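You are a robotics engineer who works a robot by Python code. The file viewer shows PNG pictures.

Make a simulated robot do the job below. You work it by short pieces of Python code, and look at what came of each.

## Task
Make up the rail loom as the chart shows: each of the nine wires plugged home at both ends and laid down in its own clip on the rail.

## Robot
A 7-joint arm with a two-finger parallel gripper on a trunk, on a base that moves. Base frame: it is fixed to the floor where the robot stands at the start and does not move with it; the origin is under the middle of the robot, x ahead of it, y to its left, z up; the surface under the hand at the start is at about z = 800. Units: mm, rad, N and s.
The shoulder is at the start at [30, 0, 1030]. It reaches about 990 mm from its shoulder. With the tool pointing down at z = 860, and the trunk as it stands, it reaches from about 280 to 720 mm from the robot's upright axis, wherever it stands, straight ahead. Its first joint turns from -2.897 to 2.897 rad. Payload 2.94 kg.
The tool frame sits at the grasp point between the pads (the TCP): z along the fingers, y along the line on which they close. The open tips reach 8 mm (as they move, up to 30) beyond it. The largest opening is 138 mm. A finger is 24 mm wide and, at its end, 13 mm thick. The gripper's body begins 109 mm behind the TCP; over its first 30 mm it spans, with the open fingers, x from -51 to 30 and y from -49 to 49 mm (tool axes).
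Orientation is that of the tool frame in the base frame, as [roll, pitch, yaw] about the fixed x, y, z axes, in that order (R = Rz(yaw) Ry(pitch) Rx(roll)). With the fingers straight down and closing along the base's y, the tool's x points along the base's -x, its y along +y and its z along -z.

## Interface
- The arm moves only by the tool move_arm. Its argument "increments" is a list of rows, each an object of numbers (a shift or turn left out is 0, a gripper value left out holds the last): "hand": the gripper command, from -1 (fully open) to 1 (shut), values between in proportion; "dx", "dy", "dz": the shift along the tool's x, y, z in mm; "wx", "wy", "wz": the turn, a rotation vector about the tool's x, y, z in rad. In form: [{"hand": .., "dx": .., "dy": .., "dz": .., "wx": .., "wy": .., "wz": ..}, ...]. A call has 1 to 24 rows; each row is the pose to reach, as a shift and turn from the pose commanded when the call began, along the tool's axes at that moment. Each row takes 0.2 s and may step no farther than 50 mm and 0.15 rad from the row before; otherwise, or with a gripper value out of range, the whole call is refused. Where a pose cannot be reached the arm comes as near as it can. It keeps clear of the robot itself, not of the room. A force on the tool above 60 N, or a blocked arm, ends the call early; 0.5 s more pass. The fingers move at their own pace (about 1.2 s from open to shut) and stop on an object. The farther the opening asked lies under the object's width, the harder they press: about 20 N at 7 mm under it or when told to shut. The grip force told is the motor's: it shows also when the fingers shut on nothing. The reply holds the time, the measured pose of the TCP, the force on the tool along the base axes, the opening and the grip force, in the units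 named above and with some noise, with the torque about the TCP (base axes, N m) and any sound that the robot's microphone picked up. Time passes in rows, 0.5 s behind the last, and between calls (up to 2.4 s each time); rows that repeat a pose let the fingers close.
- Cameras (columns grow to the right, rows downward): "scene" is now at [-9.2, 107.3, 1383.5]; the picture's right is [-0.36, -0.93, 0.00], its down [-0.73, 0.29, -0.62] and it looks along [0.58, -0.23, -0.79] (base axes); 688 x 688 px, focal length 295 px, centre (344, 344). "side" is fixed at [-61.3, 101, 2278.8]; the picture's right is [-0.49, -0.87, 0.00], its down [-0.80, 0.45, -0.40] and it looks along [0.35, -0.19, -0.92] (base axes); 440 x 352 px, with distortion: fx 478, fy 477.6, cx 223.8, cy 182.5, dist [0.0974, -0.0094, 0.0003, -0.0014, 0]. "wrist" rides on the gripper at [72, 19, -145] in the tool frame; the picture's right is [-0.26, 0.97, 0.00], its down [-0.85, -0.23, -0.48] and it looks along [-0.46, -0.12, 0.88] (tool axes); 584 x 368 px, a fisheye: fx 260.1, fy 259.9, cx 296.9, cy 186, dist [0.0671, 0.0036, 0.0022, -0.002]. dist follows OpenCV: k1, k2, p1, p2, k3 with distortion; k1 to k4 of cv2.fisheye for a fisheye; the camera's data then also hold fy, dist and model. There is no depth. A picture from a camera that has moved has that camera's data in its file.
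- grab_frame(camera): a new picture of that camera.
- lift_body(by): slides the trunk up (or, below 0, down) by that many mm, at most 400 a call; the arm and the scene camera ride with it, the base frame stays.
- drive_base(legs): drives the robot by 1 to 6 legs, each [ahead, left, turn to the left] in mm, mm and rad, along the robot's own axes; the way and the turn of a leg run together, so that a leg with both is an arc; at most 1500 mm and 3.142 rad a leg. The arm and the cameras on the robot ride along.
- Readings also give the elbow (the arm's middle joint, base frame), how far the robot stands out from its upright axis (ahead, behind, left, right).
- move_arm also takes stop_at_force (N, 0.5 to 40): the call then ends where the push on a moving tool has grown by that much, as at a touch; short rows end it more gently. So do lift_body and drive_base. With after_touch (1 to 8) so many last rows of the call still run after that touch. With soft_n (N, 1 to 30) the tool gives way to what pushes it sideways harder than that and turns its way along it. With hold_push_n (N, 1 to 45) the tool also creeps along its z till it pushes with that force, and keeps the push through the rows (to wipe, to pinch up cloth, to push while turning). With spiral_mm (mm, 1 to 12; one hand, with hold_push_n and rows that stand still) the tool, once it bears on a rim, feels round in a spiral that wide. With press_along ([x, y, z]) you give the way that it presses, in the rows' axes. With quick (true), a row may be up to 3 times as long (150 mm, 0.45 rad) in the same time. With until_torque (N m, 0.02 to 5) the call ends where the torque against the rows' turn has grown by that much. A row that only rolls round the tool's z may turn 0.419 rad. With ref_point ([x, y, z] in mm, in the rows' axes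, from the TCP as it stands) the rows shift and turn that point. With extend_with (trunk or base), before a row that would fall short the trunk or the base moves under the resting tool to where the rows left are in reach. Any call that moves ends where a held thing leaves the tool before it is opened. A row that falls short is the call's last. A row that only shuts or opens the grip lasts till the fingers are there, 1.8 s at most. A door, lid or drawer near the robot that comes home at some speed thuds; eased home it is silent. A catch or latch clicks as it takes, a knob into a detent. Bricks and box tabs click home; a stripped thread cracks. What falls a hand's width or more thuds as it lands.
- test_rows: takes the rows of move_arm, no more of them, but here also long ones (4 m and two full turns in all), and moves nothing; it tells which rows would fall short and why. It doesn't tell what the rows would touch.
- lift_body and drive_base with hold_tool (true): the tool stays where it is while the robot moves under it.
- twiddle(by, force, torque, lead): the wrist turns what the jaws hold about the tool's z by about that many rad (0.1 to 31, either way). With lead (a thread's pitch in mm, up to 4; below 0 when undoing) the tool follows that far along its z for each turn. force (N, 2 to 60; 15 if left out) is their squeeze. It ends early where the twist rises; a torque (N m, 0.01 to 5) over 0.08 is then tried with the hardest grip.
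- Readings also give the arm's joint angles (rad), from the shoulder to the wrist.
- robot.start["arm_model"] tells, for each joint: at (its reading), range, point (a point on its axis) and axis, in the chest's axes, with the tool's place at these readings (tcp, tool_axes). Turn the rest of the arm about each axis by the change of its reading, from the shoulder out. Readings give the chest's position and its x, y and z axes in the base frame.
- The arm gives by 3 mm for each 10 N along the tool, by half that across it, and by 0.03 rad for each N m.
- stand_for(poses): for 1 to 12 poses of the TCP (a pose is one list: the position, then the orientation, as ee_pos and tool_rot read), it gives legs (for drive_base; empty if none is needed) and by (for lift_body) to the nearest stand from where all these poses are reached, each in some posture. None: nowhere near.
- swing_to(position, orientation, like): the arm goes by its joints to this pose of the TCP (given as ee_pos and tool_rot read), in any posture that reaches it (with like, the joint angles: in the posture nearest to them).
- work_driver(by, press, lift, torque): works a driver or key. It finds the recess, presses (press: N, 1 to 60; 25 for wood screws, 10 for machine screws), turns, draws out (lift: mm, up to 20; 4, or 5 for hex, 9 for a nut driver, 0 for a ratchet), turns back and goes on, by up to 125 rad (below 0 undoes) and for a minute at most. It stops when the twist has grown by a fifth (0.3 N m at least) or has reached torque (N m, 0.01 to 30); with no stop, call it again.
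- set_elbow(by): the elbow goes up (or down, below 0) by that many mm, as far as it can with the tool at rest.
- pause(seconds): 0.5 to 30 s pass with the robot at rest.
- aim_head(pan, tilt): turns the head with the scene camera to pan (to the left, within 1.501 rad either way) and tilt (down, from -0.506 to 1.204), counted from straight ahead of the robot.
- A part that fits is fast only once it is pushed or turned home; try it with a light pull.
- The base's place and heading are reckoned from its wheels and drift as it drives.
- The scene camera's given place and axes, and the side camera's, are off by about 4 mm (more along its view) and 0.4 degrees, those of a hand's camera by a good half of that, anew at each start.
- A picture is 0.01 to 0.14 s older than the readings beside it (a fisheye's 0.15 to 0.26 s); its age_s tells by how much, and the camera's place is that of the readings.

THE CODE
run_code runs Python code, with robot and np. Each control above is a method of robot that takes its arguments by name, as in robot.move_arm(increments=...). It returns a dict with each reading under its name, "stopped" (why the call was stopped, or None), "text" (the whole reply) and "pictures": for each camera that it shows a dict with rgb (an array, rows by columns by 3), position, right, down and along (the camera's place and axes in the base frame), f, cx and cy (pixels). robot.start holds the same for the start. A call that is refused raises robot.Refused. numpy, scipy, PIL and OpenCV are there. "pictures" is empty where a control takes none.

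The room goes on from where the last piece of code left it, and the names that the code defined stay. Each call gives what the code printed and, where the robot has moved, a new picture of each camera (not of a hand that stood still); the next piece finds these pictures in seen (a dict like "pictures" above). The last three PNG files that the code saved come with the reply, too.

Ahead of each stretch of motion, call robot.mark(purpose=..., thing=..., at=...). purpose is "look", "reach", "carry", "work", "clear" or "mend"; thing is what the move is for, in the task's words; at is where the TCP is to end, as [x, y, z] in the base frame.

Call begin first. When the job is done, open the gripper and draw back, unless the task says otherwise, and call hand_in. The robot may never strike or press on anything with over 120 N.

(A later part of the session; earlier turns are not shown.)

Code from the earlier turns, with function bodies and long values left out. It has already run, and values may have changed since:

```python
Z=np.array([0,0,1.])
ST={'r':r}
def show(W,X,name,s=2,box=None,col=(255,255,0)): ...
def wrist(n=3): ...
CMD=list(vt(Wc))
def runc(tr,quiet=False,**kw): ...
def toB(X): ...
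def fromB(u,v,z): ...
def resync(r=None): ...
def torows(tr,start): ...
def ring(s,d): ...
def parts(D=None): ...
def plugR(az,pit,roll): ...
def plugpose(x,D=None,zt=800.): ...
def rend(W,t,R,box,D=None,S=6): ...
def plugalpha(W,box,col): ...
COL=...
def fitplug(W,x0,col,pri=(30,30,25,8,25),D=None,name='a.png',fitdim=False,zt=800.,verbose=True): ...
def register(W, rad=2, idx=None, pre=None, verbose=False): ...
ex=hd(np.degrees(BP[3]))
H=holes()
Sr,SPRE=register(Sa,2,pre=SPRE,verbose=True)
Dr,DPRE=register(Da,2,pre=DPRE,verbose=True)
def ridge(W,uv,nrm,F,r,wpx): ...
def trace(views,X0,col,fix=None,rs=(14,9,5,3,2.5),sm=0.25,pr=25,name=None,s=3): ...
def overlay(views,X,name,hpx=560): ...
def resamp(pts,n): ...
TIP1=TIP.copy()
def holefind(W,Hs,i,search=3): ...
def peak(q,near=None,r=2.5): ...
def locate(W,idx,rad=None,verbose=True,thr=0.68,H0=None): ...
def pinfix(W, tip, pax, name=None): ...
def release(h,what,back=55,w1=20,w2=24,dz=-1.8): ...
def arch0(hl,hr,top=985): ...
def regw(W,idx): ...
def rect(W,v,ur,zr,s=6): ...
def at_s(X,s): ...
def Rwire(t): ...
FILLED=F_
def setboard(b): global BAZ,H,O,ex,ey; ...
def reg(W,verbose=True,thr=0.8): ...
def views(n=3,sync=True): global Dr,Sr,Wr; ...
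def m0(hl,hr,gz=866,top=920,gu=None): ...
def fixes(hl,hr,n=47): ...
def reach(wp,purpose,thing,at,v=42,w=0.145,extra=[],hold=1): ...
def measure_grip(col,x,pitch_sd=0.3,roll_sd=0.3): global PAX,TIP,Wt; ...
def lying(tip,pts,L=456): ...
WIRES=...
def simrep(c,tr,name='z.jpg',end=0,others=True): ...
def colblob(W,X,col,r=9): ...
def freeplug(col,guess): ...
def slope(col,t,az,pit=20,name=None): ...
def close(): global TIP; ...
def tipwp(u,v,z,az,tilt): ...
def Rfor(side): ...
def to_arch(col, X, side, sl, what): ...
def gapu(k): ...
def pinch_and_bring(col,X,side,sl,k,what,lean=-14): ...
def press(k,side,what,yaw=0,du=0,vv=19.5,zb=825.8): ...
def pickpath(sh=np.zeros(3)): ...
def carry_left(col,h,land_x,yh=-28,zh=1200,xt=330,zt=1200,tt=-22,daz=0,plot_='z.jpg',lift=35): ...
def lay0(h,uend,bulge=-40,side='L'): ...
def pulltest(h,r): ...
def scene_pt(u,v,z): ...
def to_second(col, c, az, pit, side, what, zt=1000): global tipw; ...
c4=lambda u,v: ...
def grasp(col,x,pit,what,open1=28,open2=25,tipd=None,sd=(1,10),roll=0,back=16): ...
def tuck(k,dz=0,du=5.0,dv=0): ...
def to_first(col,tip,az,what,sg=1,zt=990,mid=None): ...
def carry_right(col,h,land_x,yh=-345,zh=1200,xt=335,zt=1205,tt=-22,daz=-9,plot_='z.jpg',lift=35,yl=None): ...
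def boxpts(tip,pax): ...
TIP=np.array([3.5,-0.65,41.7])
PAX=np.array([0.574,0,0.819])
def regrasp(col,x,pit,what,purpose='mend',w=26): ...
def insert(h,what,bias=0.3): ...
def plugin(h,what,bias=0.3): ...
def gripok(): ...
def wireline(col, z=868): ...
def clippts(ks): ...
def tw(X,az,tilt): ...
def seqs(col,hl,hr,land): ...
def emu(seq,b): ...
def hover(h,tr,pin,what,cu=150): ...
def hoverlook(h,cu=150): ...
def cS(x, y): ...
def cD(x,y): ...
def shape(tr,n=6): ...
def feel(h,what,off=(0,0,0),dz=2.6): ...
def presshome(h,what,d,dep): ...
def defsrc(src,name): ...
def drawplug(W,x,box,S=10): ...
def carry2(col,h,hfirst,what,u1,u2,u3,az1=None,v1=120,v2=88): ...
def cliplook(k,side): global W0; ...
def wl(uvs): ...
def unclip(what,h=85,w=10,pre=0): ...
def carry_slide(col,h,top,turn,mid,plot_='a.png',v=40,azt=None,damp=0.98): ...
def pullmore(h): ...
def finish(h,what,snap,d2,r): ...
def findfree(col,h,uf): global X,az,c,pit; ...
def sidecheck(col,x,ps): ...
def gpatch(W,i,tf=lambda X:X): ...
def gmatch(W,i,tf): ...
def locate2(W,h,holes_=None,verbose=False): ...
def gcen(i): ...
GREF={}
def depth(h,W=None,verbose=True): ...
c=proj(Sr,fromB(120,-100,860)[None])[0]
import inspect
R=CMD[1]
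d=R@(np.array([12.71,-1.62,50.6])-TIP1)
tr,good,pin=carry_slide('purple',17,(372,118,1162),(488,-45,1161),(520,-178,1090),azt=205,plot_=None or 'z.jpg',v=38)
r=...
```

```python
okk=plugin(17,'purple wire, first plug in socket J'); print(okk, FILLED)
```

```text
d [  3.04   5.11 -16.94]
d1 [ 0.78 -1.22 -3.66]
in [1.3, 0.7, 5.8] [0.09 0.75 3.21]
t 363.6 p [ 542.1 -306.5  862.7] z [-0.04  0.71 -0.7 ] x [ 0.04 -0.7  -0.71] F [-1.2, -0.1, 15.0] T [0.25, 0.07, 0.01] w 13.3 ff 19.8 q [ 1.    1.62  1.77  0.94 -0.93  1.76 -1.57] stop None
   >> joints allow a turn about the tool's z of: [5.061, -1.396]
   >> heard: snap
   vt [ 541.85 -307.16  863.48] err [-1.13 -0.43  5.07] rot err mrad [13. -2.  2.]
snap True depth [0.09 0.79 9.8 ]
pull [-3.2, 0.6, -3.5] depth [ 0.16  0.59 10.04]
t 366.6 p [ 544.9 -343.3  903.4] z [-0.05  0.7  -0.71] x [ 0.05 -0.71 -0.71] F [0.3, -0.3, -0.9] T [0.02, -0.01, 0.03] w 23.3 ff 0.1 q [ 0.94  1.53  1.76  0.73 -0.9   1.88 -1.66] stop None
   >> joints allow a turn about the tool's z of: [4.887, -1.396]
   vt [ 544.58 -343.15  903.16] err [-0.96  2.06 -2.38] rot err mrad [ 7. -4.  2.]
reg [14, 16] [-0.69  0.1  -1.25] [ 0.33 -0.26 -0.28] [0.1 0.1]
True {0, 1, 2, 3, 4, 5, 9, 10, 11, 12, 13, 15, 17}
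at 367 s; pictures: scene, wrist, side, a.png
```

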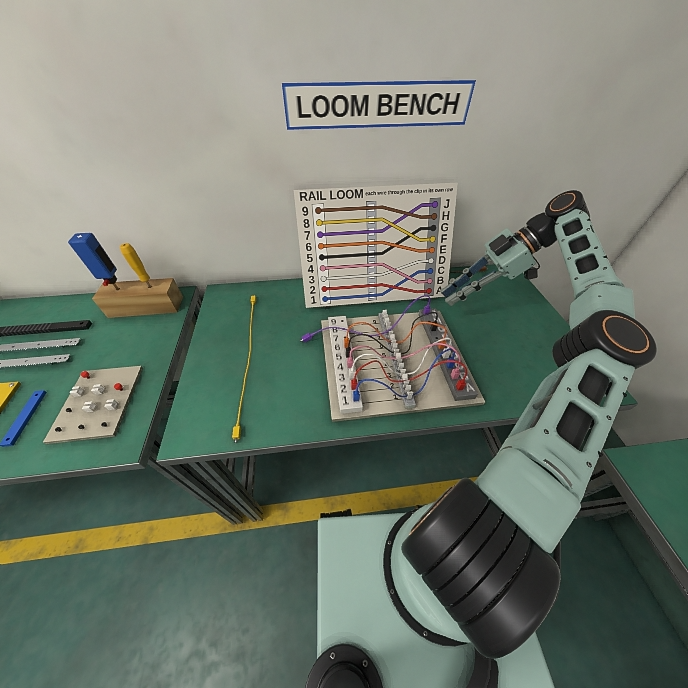

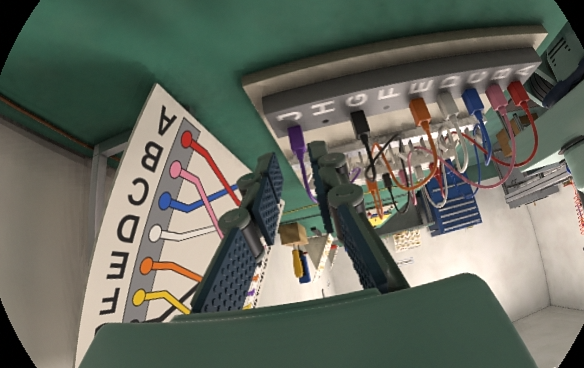

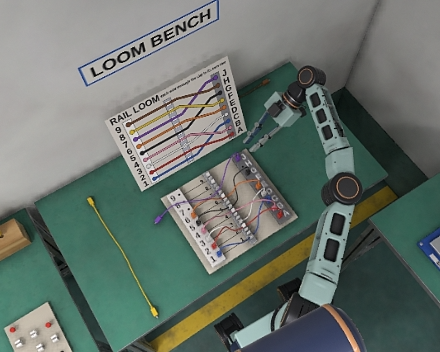

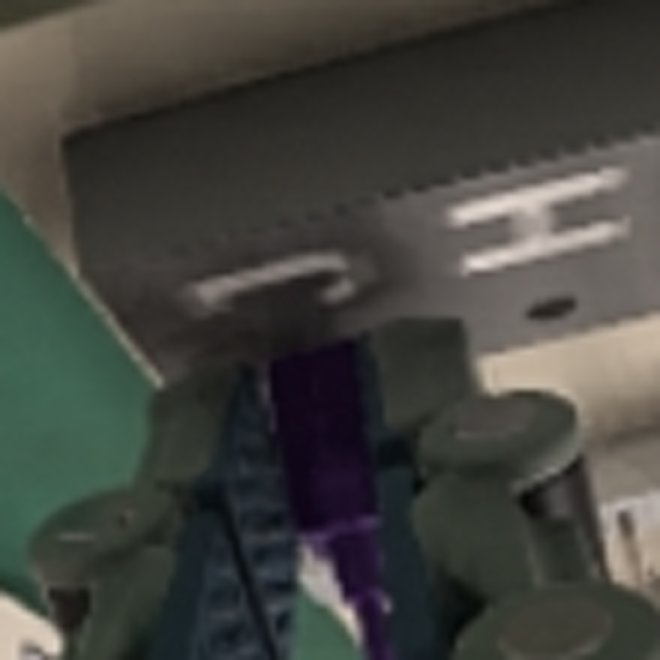

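```python
WB1=Wr; print(ST['r']['elbow'])
findfree('purple',17,205)
```

```text
[226.2, -426.7, 1042.8]
plug centre scene [484.73  41.46 813.  ] side [487.02  41.51 813.  ]
[[209.13  95.82 813.  ]]
[[240.0, -230.0, 822.0], [239.0, -230.0, 843.0], [239.0, -230.0, 866.0], [239.0, -225.0, 888.0], [235.0, -208.0, 901.0], [226.0, -187.0, 897.0], [215.0, -168.0, 889.0], [203.0, -152.0, 876.0], [194.0, -137.0, 861.0], [192.0, -119.0, 846.0], [195.0, -97.0, 836.0], [200.0, -74.0, 830.0], [203.0, -52.0, 827.0], [204.0, -29.0, 827.0], [208.0, -8.0, 829.0], [213.0, 13.0, 832.0], [217.0, 35.0, 832.0], [217.0, 55.0, 828.0], [212.0, 75.0, 820.0], [205.0, 96.0, 811.0], [199.0, 117.0, 803.0]]
111.96201310918111 22.227991732754134
at 367 s; pictures: c.png
```

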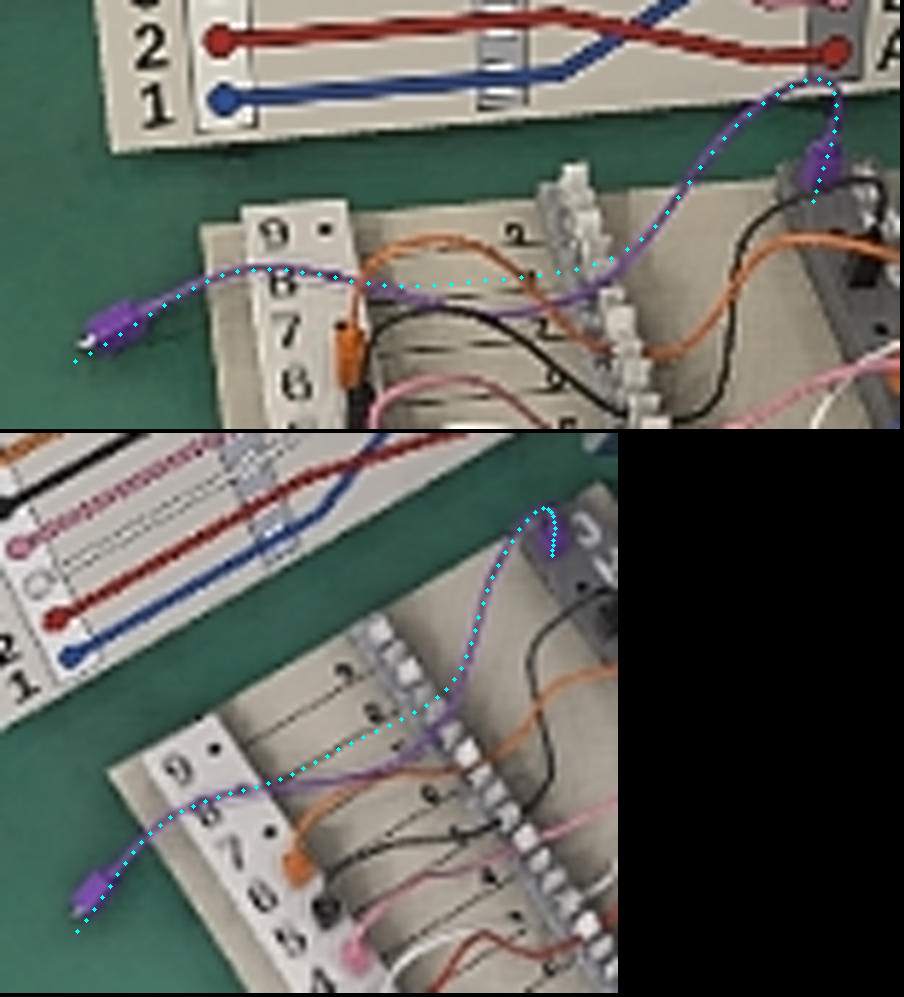

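```python
robot.mark(purpose='clear',thing='purple wire, elbow up clear of the loom',at=CMD[0].round().tolist())
r=robot.set_elbow(by=230); print(r['elbow'],r['stopped'],r['text'][:400])
views(); print(CMD[0])
out=to_second('purple',c,108,21,'L','purple wire, second plug'); print(out[2], ST['r']['elbow'])
sidecheck('purple',out[2],(21,27))
```

```text
[248.2, -373.6, 1145.6] None clock: 368.7
ee_pos: [544.6, -343.7, 901.8]
tool_rot: [-3.139, 0.783, -1.503]
ft_force: [0.6, -0.8, 0.1]
wrist_torque: [-0.02, -0.01, 0.04]
width: 23.3
finger_force: 0.1
joint angles: [0.735, 1.136, 0.429, 0.73, 0.276, 1.74, -2.108]
elbow: [248.2, -373.6, 1145.6]
out of reach, approached as far as the arm can: row 1
trunk travel left (down, up): [-245.0, 208.0]
robot x, y, heading: [-41.0, -155.9,
reg [14, 16] [-0.11  0.66 -1.61] [-0.3   0.7  -0.48] [0.2 0.1]
[ 543.99 -344.02  902.28]
t 374.2 p [500.   12.5 884.8] z [-0.13  0.39 -0.91] x [-0.27  0.87  0.41] F [-0.2, 0.8, 0.0] T [-0.04, -0.01, 0.01] w 33.1 ff 0.1 q [-0.16  0.63 -0.07  1.53  0.5   1.13  1.12] stop None
   >> joints allow a turn about the tool's z of: [2.094, -5.236]
   vt [497.88  13.48 884.34] err [ 1.94  0.83 -1.05] rot err mrad [ 3.  9. -9.]
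reg [7, 8] [ 0.02 -0.26 -1.46] [-0.    0.18  0.73] [0.3 0.3]
plug tip [482.79  61.88 801.05] az,pitch,roll [104.78  30.82   5.33] dims [] cost 0.87
[482.79  61.88 104.78  30.82   5.33] [224.7, -119.1, 1296.4]
plug tip [482.67  63.38 802.42] az,pitch,roll [103.37  21.22   3.35] dims [] cost 0.86
plug tip [482.75  62.47 801.19] az,pitch,roll [104.13  27.15   3.51] dims [] cost 0.85
at 374 s; pictures: scene, wrist, side, a.png, b.png, c.png
```

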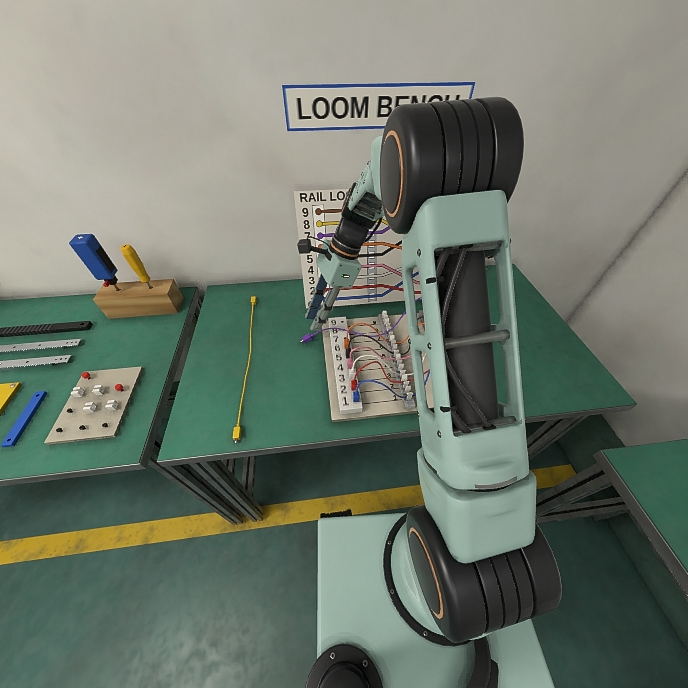

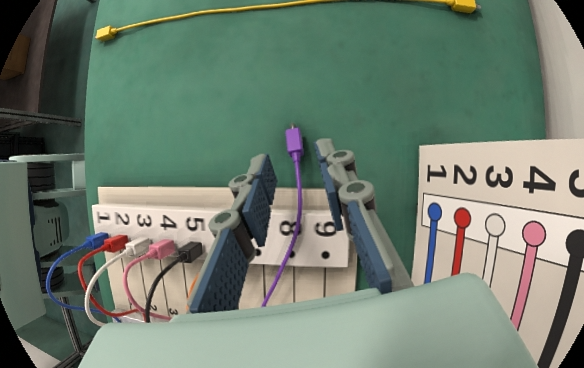

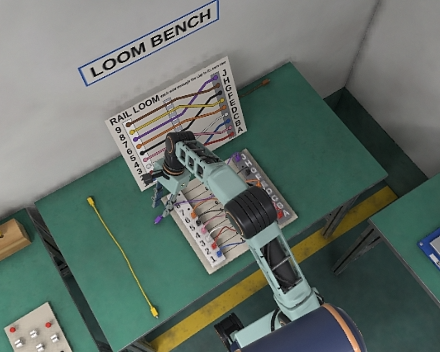

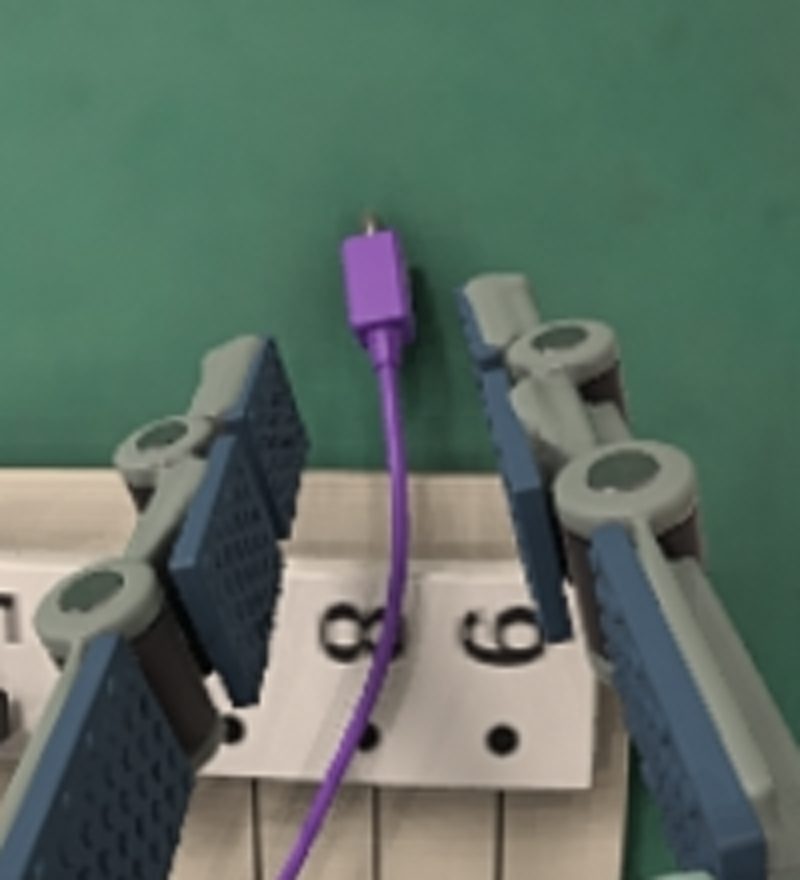

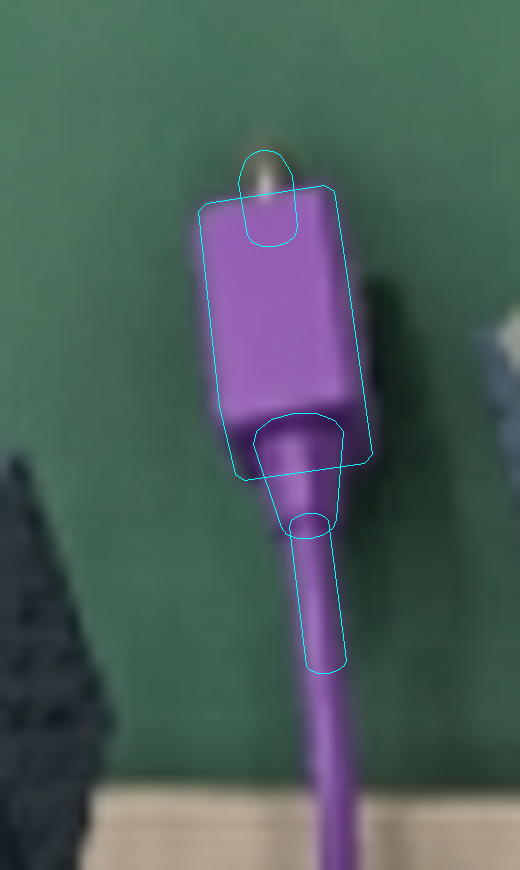

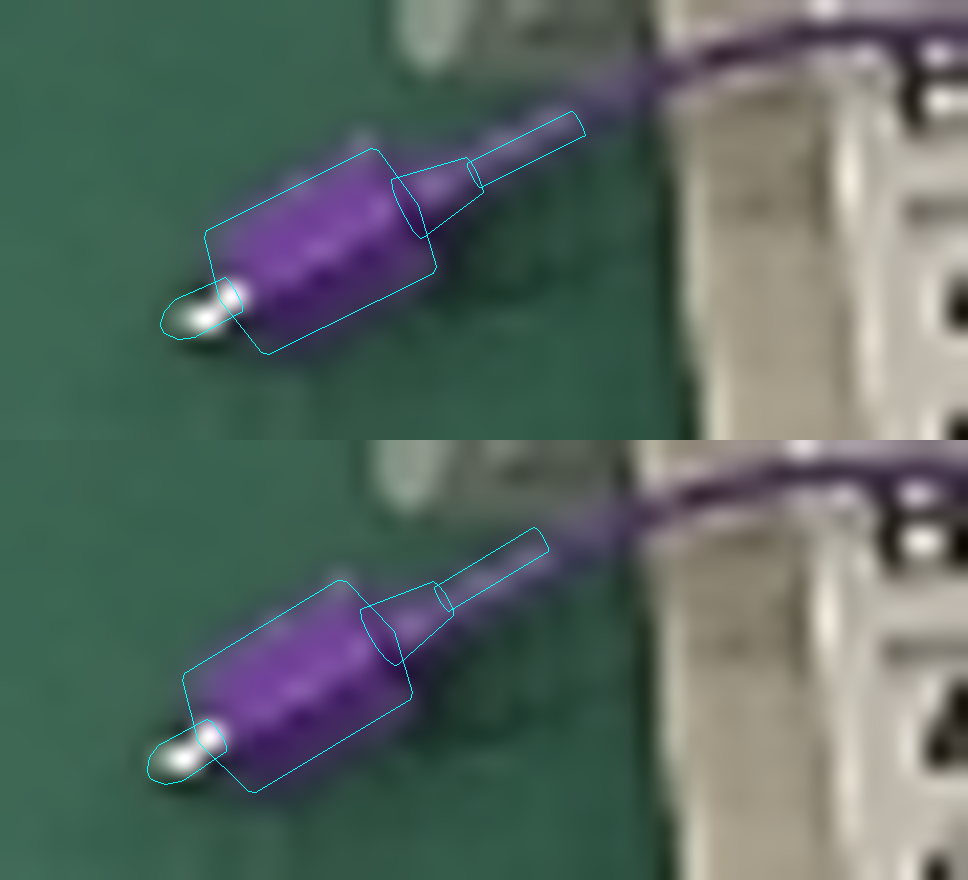

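```python
x=grasp('purple',[482.7,63.2,103.6,22,0],22,'purple wire, second plug',sd=(0.5,10))
print(TIP,PAX,gripok())
if gripok(): r=close(); print(TIP,PAX)
```

```text
plug tip [482.77  62.47 801.27] az,pitch,roll [104.05  26.75   3.46] dims [] cost 0.87
apex [[190.0, 84.0, 806.0], [202.0, 86.0, 806.0], [224.0, 90.0, 806.0], [237.0, 92.0, 806.0]]
t 375.9 p [489.3  30.7 836.4] z [-0.09  0.37 -0.92] x [-0.22  0.9   0.38] F [-0.7, 0.0, -0.8] T [0.03, -0.01, -0.03] w 24.9 ff 0.1 q [-0.21  0.66 -0.06  1.63  0.53  0.96  1.15] stop None
   >> joints allow a turn about the tool's z of: [2.094, -5.236]
   vt [489.55  30.94 836.43] err [-1.14 -2.6  -1.43] rot err mrad [-9. -3. -4.]
plug tip [483.62  61.88 802.14] az,pitch,roll [103.56  23.16   4.93] dims [] cost 1.36
tip in tool [15.7   0.05 43.59] axis [0.7  0.01 0.71] along 41.91540380392216 across -19.718218824939193
[15.7  -0.6  43.59] [0.7  0.   0.71] True
t 376.4 p [489.2  30.8 836.5] z [-0.1   0.37 -0.92] x [-0.22  0.9   0.38] F [0.6, -0.4, -0.3] T [0.0, 0.0, 0.01] w 13.1 ff 19.8 q [-0.21  0.66 -0.06  1.62  0.53  0.97  1.16] stop None
   >> mean force: [0.01, 0.11, -0.21]
   >> joints allow a turn about the tool's z of: [2.094, -5.236]
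   vt [488.38  31.97 836.58] err [-2.32 -1.57 -1.29] rot err mrad [-7.  2. -3.]
pin px shift along,across -0.25 0.39 width px 6.0 -> [15.49 -0.32 43.56]
[15.49 -0.32 43.56] [0.7  0.   0.71]
at 376 s; pictures: scene, wrist, side, b.png
```

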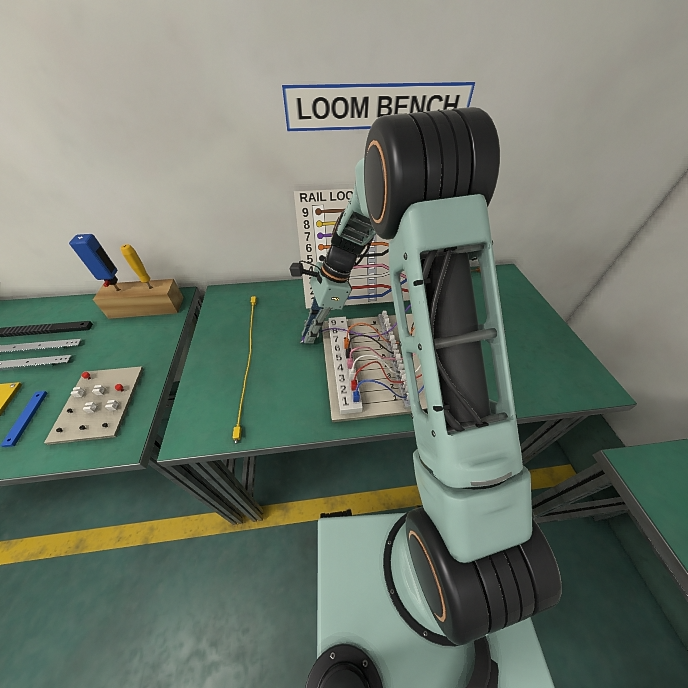

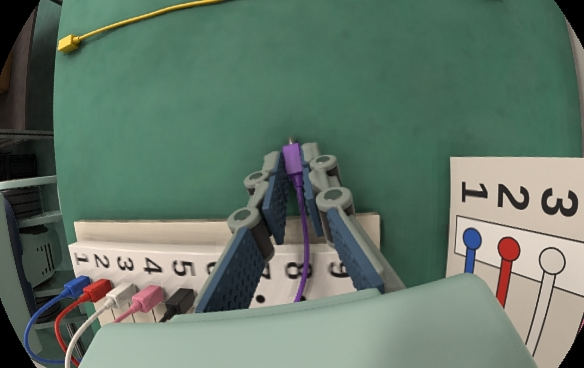

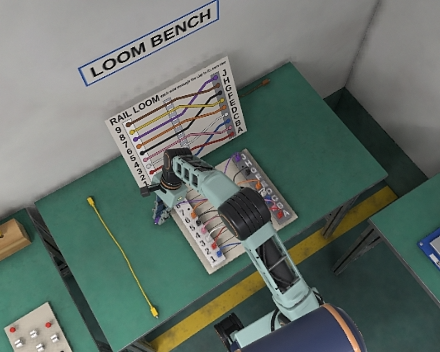

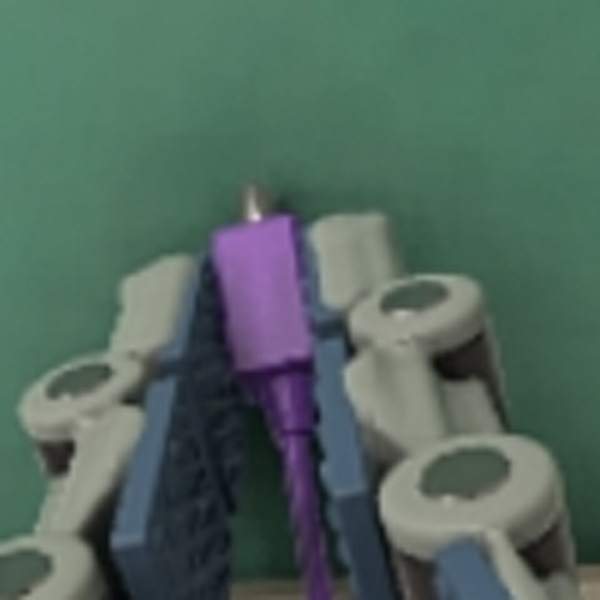

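```python
r=carry2('purple',6,17,'purple wire, second plug to socket 7',208,203,193,v1=114)
```

```text
[np.float64(346.0), np.float64(340.0), np.float64(316.0), np.float64(266.0), np.float64(241.0), np.float64(238.0)]
t 379.8 p [462.5 -38.6 887.1] z [ 0.05 -0.7  -0.71] x [-0.05  0.71 -0.7 ] F [0.0, -0.1, -0.2] T [-0.03, -0.02, -0.01] w 13.1 ff 20.5 q [-0.86  0.75 -0.39  1.54 -0.44  1.29  2.23] stop None
   >> joints allow a turn about the tool's z of: [1.92, -5.585]
   vt [461.68 -35.58 887.14] err [-0.83  1.15 -0.5 ] rot err mrad [-2.  1. -1.]
reg [6, 7, 8] [ 0.22  4.57 -1.25] [-1.29  0.19  0.54] [0.2 0.1 0. ]
Traceback (most recent call last):
  File "code157", line 9, in depth
    W=W or wrist(4); p,R=vt(W); return locate2(W,h,verbose=verbose)[h]-(p+R@TIP)
                                       ~~~~~~~^^^^^^^^^^^^^^^^^^^^^
  File "code156", line 51, in locate2
    x=least_squares(f,x,x_scale=[1,1,1,.005,.005,.005],loss='soft_l1',f_scale=2).x
      ~~~~~~~~~~~~~^^^^^^^^^^^^^^^^^^^^^^^^^^^^^^^^^^^^^^^^^^^^^^^^^^^^^^^^^^^^^
  File "code156", line 50, in <lambda>
    f=lambda y:np.r_[((proj(W,tf(y,P))-U)/S).ravel(),y[:3]/[3,3,2],y[3:]/[0.004,0.004,0.006]]
                              ~~^^^^^
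  File "code156", line 23, in tf
    def tf(x,X): return (X-c)@Rot.from_rotvec(x[3:]).as_matrix().T+c+x[:3]
                         ~^~
ValueError: operands could not be broadcast together with shapes (0,) (3,)
at 380 s; pictures: scene, wrist, side
```

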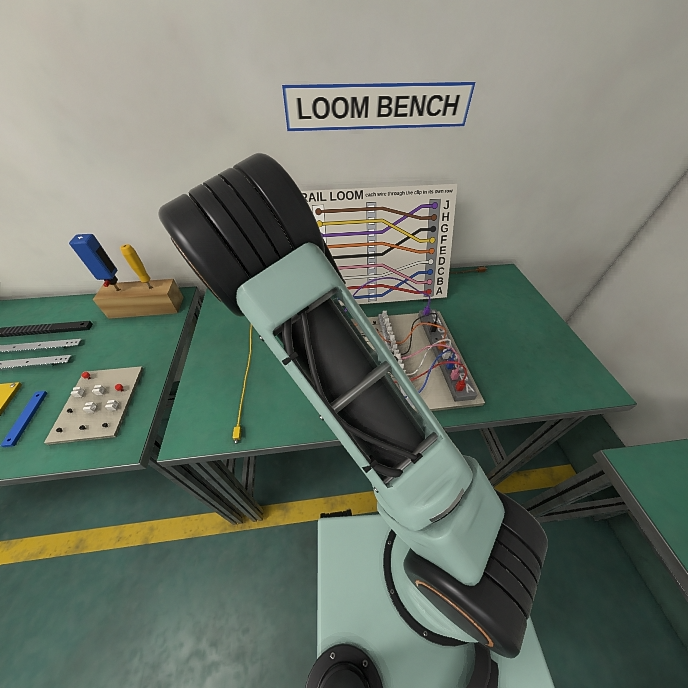

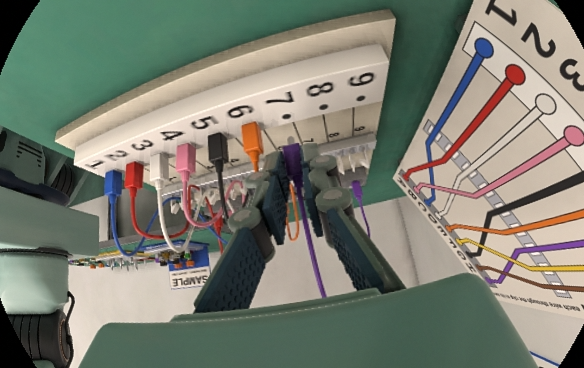

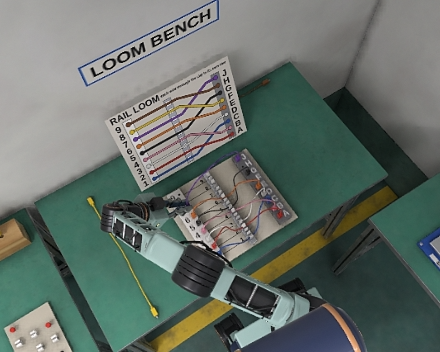

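```python
W=wrist(4); show(W,H[:9],'a.png',5,(215,65,395,215)); show(Wr,H[:9],'b.png',5,(215,65,395,215))
```

```text
at 380 s; pictures: a.png, b.png
```

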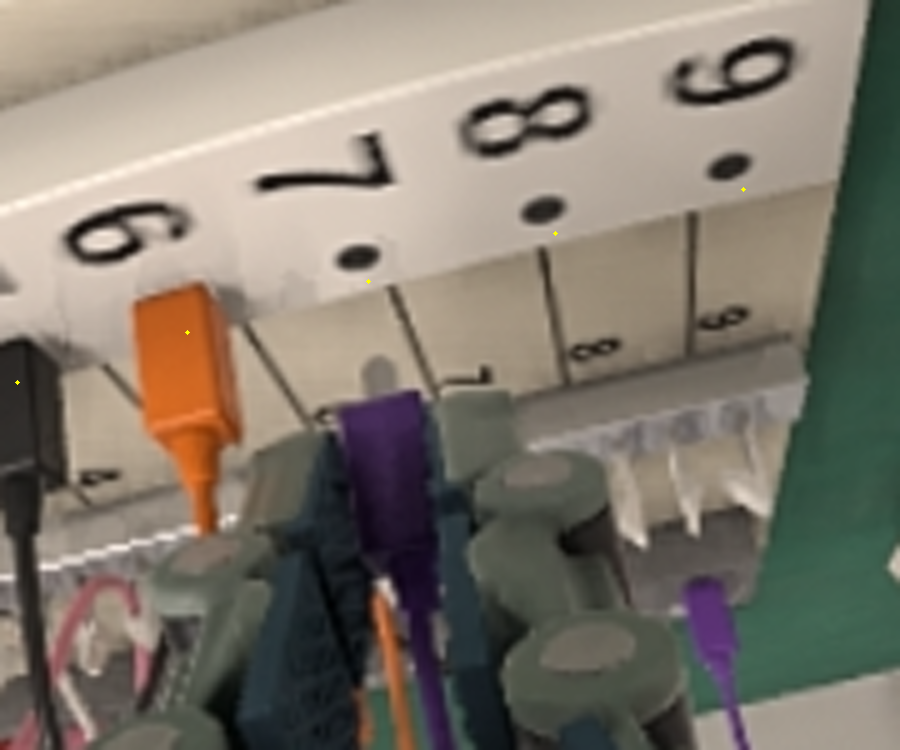

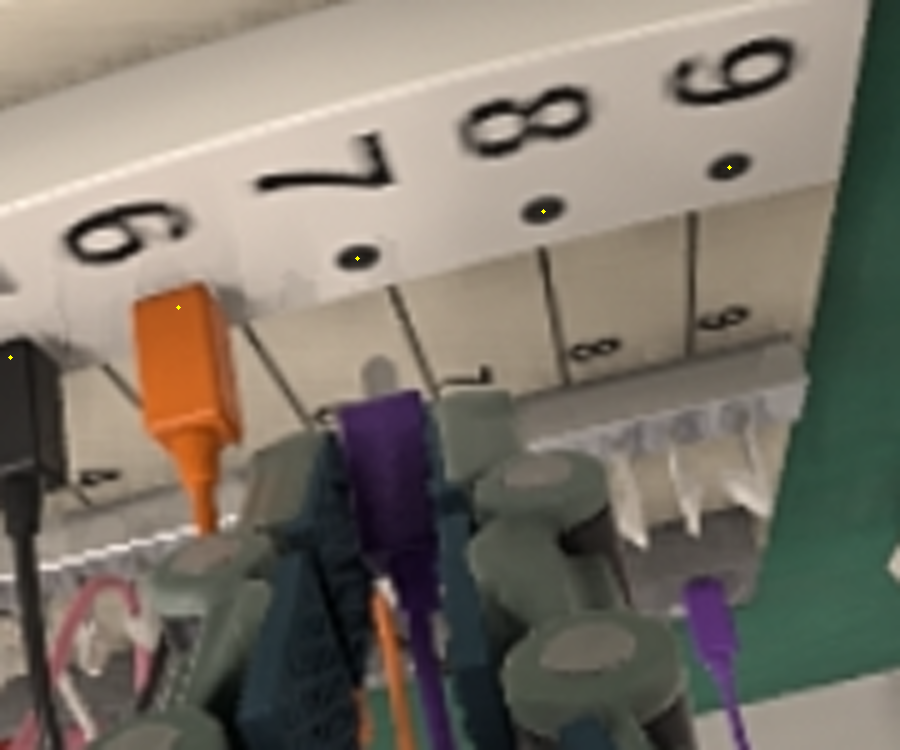

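```python
src=inspect.getsource(locate2).replace("np.arange(-3,3.1,1)","np.arange(-7,7.1,1)").replace("np.arange(-4,4.1,2)","np.arange(-6,6.1,1.5)")
defsrc(src,'locate2'); print(sorted(GREF)); hoverlook(6)
```

```text
[0, 1, 2, 3, 4, 5, 6, 7, 8, 9, 10, 11, 12, 13, 14, 15, 16, 17]
reg [6, 7, 8] [ 0.22  4.57 -1.24] [-1.29  0.19  0.53] [0.2 0.1 0. ]
shift [-0.82 -0.25 -4.86] {'g1': 0.0, 'g2': 0.0, 'g3': 0.0, 'g4': 0.1, 'g5': 0.0, 'g6': 0.0, 'g7': 0.0, 'g8': 0.1, 'h6': 0.1, 'h7': 0.1, 'h8': 0.1}
[  0.1   -1.32 -19.4 ]
at 380 s; pictures: a.png, b.png, c.png
```

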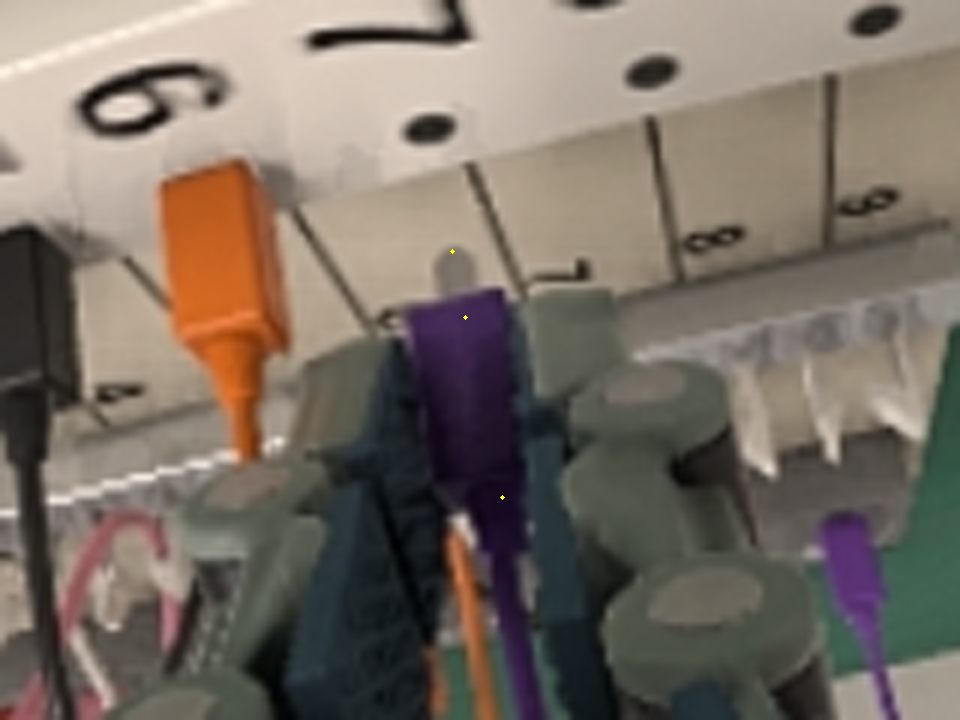

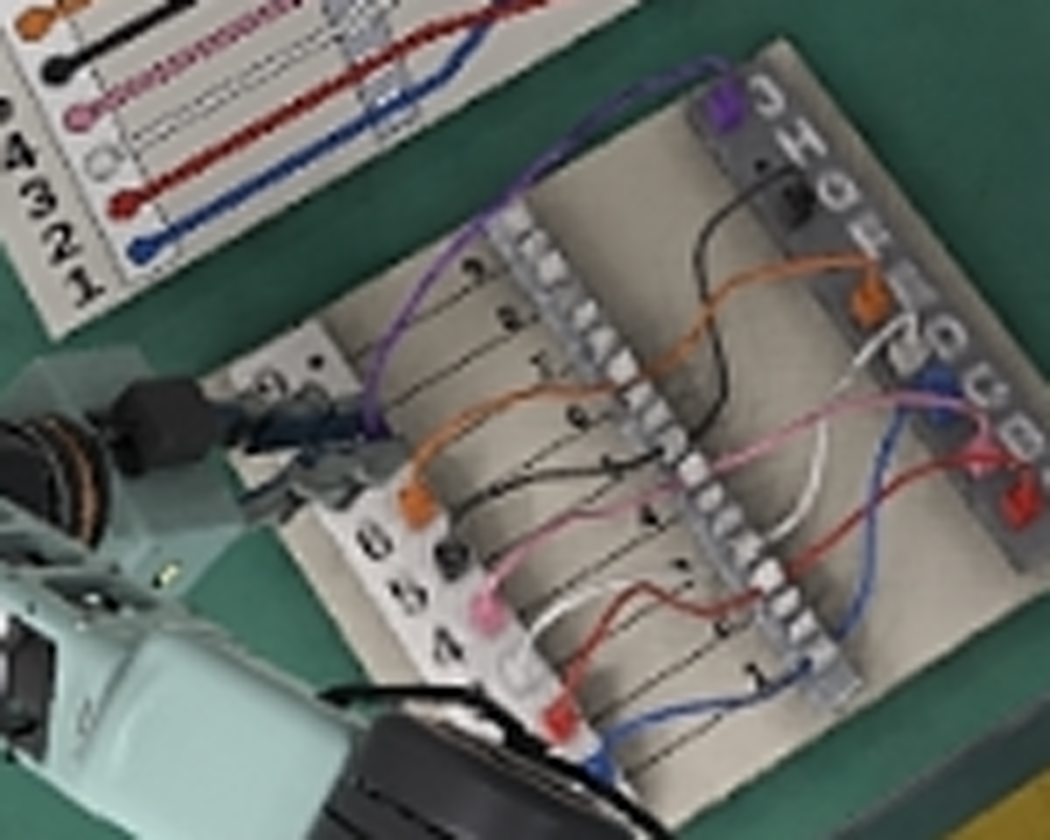

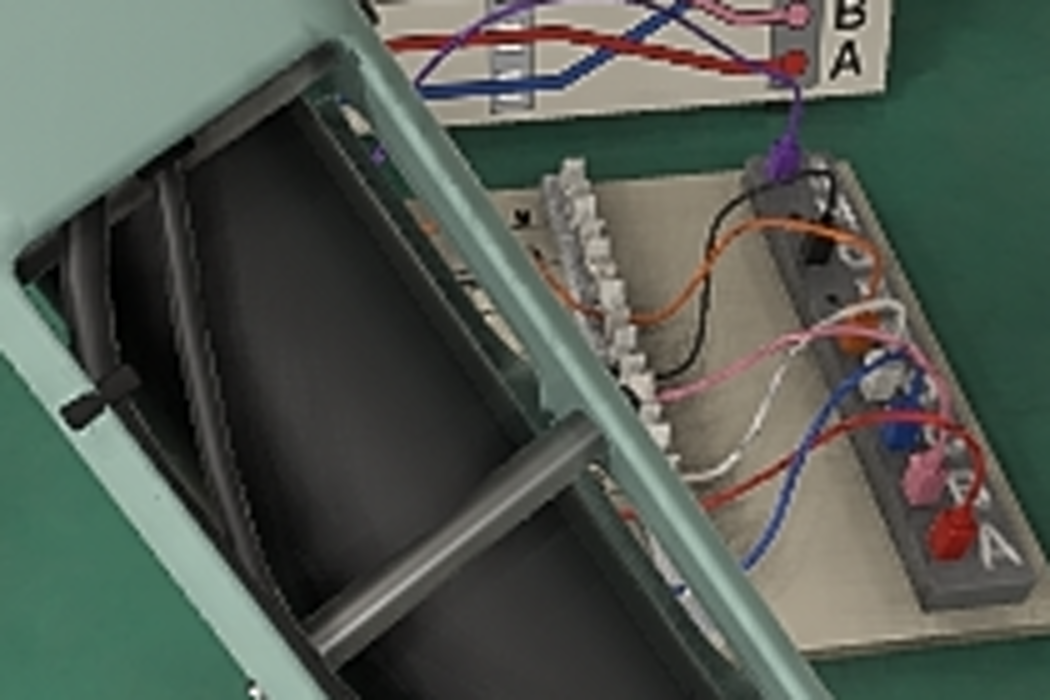

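```python
okk=plugin(6,'purple wire, second plug in socket 7'); print(okk, FILLED)
```

```text
d [  0.08  -1.02 -19.4 ]
d1 [ 0.4   0.45 -0.03]
in [-1.8, 2.3, 5.6] [-0.04 -0.55  2.52]
t 383.8 p [463.4 -38.1 863.6] z [ 0.05 -0.7  -0.71] x [-0.05  0.71 -0.71] F [-0.8, 1.7, 17.6] T [-0.23, 0.05, 0.03] w 13.1 ff 20.1 q [-0.85  0.79 -0.38  1.54 -0.44  1.25  2.25] stop None
   >> joints allow a turn about the tool's z of: [1.745, -5.585]
   >> heard: snap
   vt [461.08 -38.07 863.84] err [-1.04 -1.87  8.43] rot err mrad [-7. -4.  4.]
snap True depth [-0.36 -0.26  9.04]
pull [1.4, -0.5, -2.6] depth [-0.47 -0.21  9.29]
t 386.4 p [458.3   0.6 899.3] z [ 0.05 -0.7  -0.72] x [-0.05  0.71 -0.7 ] F [-0.1, 0.0, -0.2] T [0.0, 0.01, -0.02] w 23.2 ff 0.1 q [-0.89  0.77 -0.37  1.45 -0.42  1.38  2.23] stop None
   >> joints allow a turn about the tool's z of: [1.745, -5.585]
   vt [457.83   1.24 901.98] err [-1.68 -1.08 -0.52] rot err mrad [ 4. -1.  1.]
reg [7, 8, 14] [-1.69 -0.5   0.66] [ 6.64  1.82 -1.24] [0.2 0.1 0.2]
True {0, 1, 2, 3, 4, 5, 6, 9, 10, 11, 12, 13, 15, 17}
at 386 s; pictures: scene, wrist, side, a.png
```

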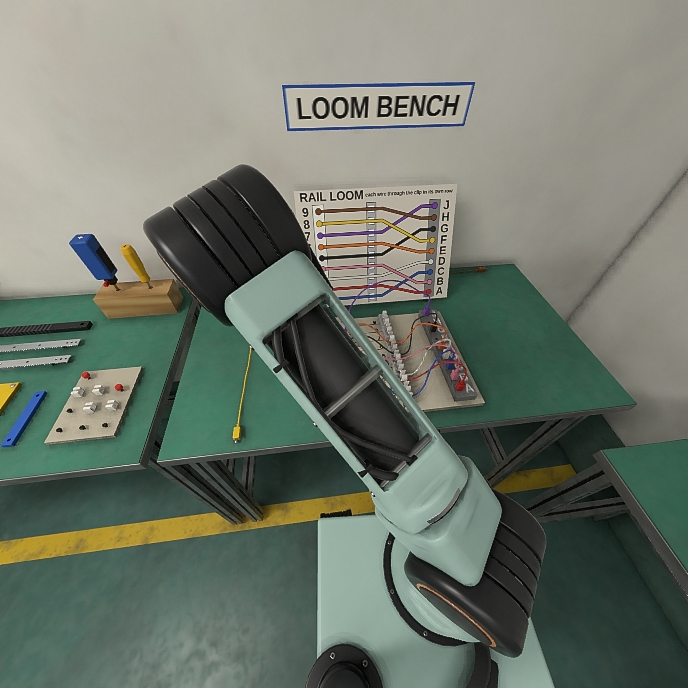

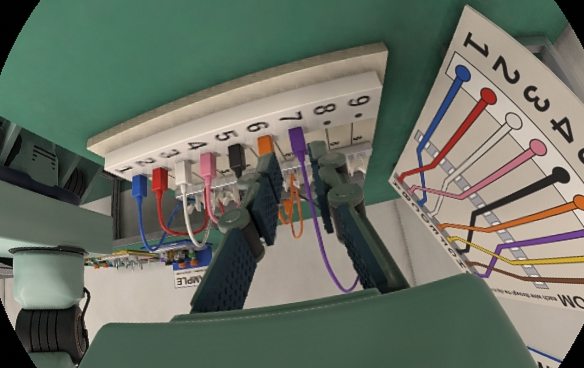

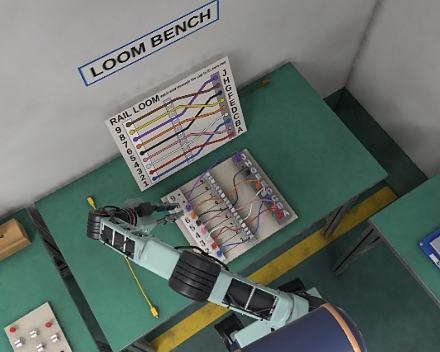

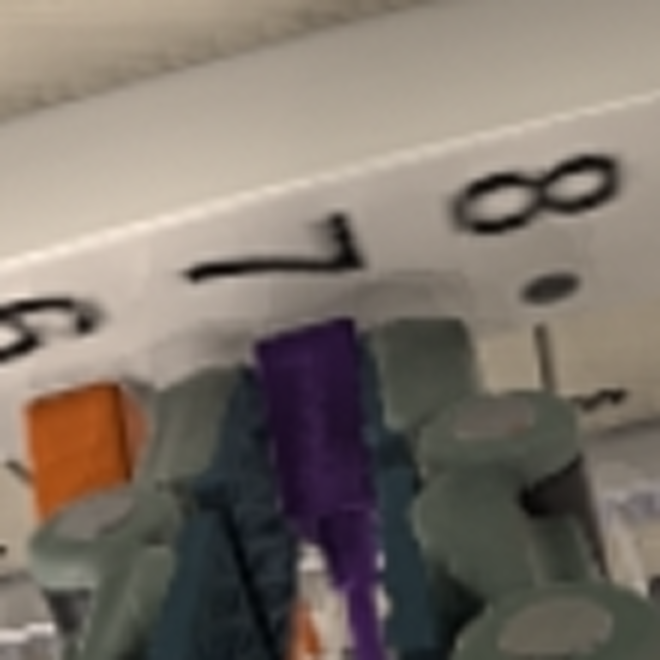

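```python
l,r_=6,17
X0=resamp([H[l]-9*Z,H[l]+12*Z,H[l]+33*Z,fromB(182,-4,895),fromB(195,-35,958),fromB(215,-95,987),fromB(233,-165,940),fromB(240,-220,895),H[r_]+33*Z,H[r_]+12*Z,H[r_]-9*Z],47)
X,cnt=trace([Sr,Dr,Wr],X0,'purple',fix=fixes(l,r_),name='c.png'); print(cnt); print(toB(X)[::2].round().tolist()); print(np.linalg.norm(np.diff(X,axis=0),axis=1).sum())
```

```text
[[0 0 0 0 1 0 0 0 0 0 0 1 1 1 0 1 1 0 1 0 0 1 1 1 1 1 0 0 1 1 1 1 1 0 1 1 0 0 1 1 1 1 1 1 0 0 0]
 [1 0 0 1 0 0 0 1 0 0 0 1 0 1 1 0 1 1 0 1 0 1 0 0 0 0 0 0 0 0 0 0 0 0 0 0 0 0 0 0 0 0 0 0 0 1 0]
 [0 0 0 0 1 1 1 1 1 1 1 1 1 1 1 1 1 1 1 1 0 1 1 1 1 0 0 0 0 0 0 0 0 0 0 0 0 0 0 0 0 0 0 0 0 0 0]]
[[180.0, 0.0, 822.0], [180.0, -0.0, 841.0], [180.0, -1.0, 862.0], [180.0, -2.0, 882.0], [180.0, -5.0, 903.0], [181.0, -9.0, 923.0], [181.0, -16.0, 942.0], [183.0, -25.0, 959.0], [186.0, -38.0, 972.0], [190.0, -54.0, 980.0], [195.0, -73.0, 985.0], [200.0, -94.0, 985.0], [206.0, -114.0, 980.0], [211.0, -132.0, 970.0], [216.0, -148.0, 960.0], [219.0, -163.0, 948.0], [223.0, -178.0, 936.0], [226.0, -193.0, 925.0], [230.0, -208.0, 913.0], [234.0, -221.0, 899.0], [237.0, -228.0, 881.0], [239.0, -231.0, 862.0], [240.0, -230.0, 842.0], [240.0, -230.0, 822.0]]
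459.09993929699897
at 386 s; pictures: c.png
```

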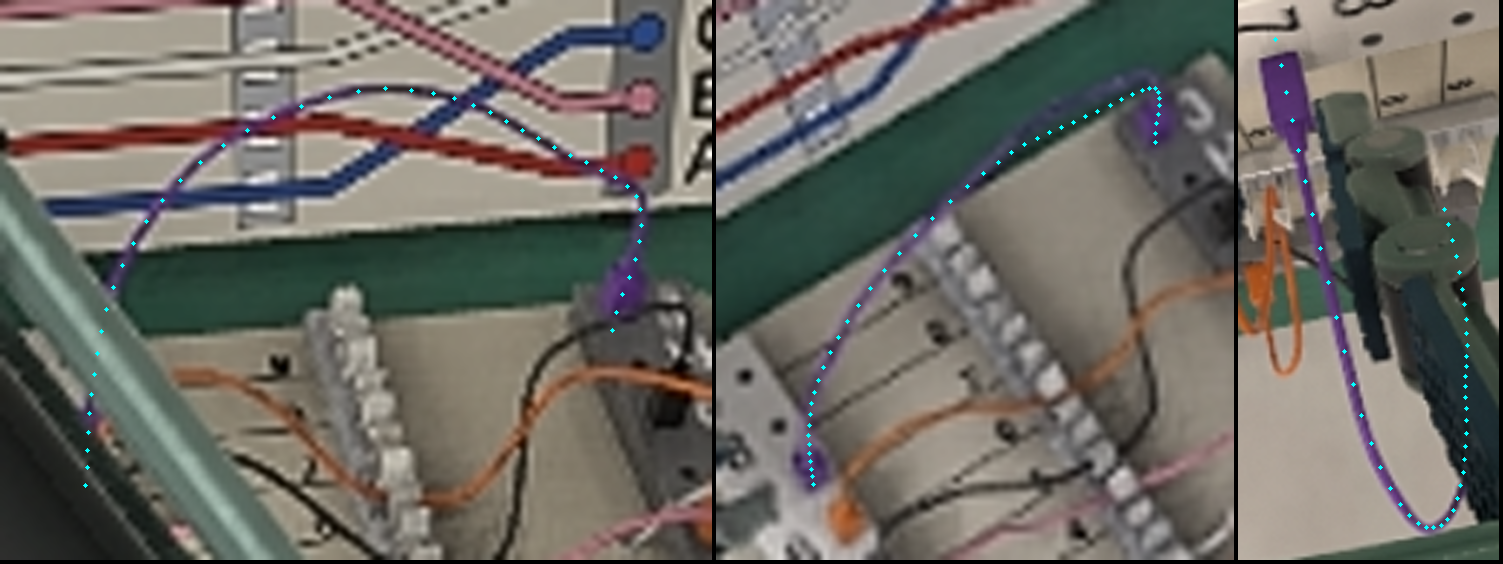

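```python
X0=X.copy(); b=toB(X0); bump=np.interp(np.arange(47),[0,22,30,36,42,46],[0,0,12,14,2,0]); X0=X0+bump[:,None]*ex-0.8*bump[:,None]*Z
COL['purple2']=tuple(np.array(COL['purple'])*0.6+np.array([60,70,85])*0.4)
X,cnt=trace([Sr,Dr,Wr],X0,'purple',fix=fixes(6,17),name='a.png'); print(cnt.sum(1)); print(toB(X)[::2].round().tolist())
r=to_arch('purple',X,'L',212,'purple wire, middle')
if r:
    views(); X,cnt=trace([Sr,Dr,Wr],X,'purple',fix=fixes(6,17),name='c.png'); print(cnt); print(toB(X)[::2].round().tolist()); print(toB(at_s(X,231)[0]),at_s(X,231)[1:])
```

```text
[25 11 19]
[[180.0, 0.0, 822.0], [180.0, -0.0, 842.0], [180.0, -1.0, 862.0], [180.0, -2.0, 882.0], [180.0, -5.0, 903.0], [181.0, -9.0, 923.0], [181.0, -15.0, 942.0], [183.0, -25.0, 959.0], [186.0, -38.0, 972.0], [190.0, -54.0, 981.0], [195.0, -73.0, 985.0], [200.0, -94.0, 985.0], [208.0, -115.0, 978.0], [216.0, -134.0, 967.0], [222.0, -151.0, 954.0], [227.0, -167.0, 941.0], [230.0, -182.0, 929.0], [234.0, -198.0, 917.0], [239.0, -213.0, 905.0], [240.0, -224.0, 894.0], [241.0, -230.0, 880.0], [240.0, -231.0, 862.0], [240.0, -230.0, 842.0], [240.0, -230.0, 822.0]]
grip [[ 203.5  -103.43  982.56]] [-0.4   0.87  0.29] L 460.43391281108023
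t 389.0 p [ 498.9 -174.5 1039.5] z [-0.12  0.26 -0.96] x [-0.39  0.88  0.29] F [0.9, 0.0, -0.2] T [-0.03, 0.0, 0.01] w 29.1 ff 0.1 q [ 0.01  0.5  -0.24  1.25  0.34  1.59  0.89] stop None
   >> joints allow a turn about the tool's z of: [2.269, -4.189]
   vt [ 499.54 -174.26 1039.99] err [-2.14 -2.2   4.34] rot err mrad [ -4.   2. -12.]
reg [7, 8, 16] [-0.55  0.07  0.22] [-0.24 -0.8  -1.49] [0.1 0.  0. ]
[[0 1 1 1 1 1 1 1 1 0 0 0 0 1 0 1 1 0 1 1 0 1 1 1 1 1 0 1 1 1 1 1 1 0 1 1 1 1 1 1 0 1 1 1 1 1 0]
 [1 1 0 1 1 0 0 0 0 1 0 0 1 1 1 1 1 1 0 1 0 1 0 0 0 0 0 0 0 0 0 0 0 0 0 0 0 0 0 0 0 0 0 1 0 0 1]
 [0 0 0 1 0 0 0 0 0 0 0 0 0 1 1 1 1 1 1 1 1 1 1 1 1 1 1 1 1 1 1 1 1 1 1 1 1 1 0 0 1 1 1 1 0 0 0]]
[[180.0, 0.0, 822.0], [180.0, 0.0, 842.0], [179.0, 0.0, 862.0], [179.0, -1.0, 882.0], [180.0, -4.0, 903.0], [180.0, -8.0, 923.0], [181.0, -16.0, 942.0], [183.0, -25.0, 958.0], [186.0, -38.0, 972.0], [190.0, -54.0, 981.0], [195.0, -73.0, 985.0], [201.0, -94.0, 985.0], [209.0, -115.0, 977.0], [218.0, -134.0, 966.0], [225.0, -150.0, 954.0], [232.0, -166.0, 940.0], [235.0, -181.0, 927.0], [238.0, -197.0, 915.0], [241.0, -213.0, 904.0], [242.0, -225.0, 894.0], [242.0, -230.0, 880.0], [242.0, -231.0, 862.0], [241.0, -230.0, 842.0], [240.0, -230.0, 822.0]]
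[[ 204.23 -103.13  982.23]] (array([ 0.42, -0.86, -0.3 ]), np.float64(461.3459503563602))
at 389 s; pictures: scene, wrist, side, a.png, c.png
```

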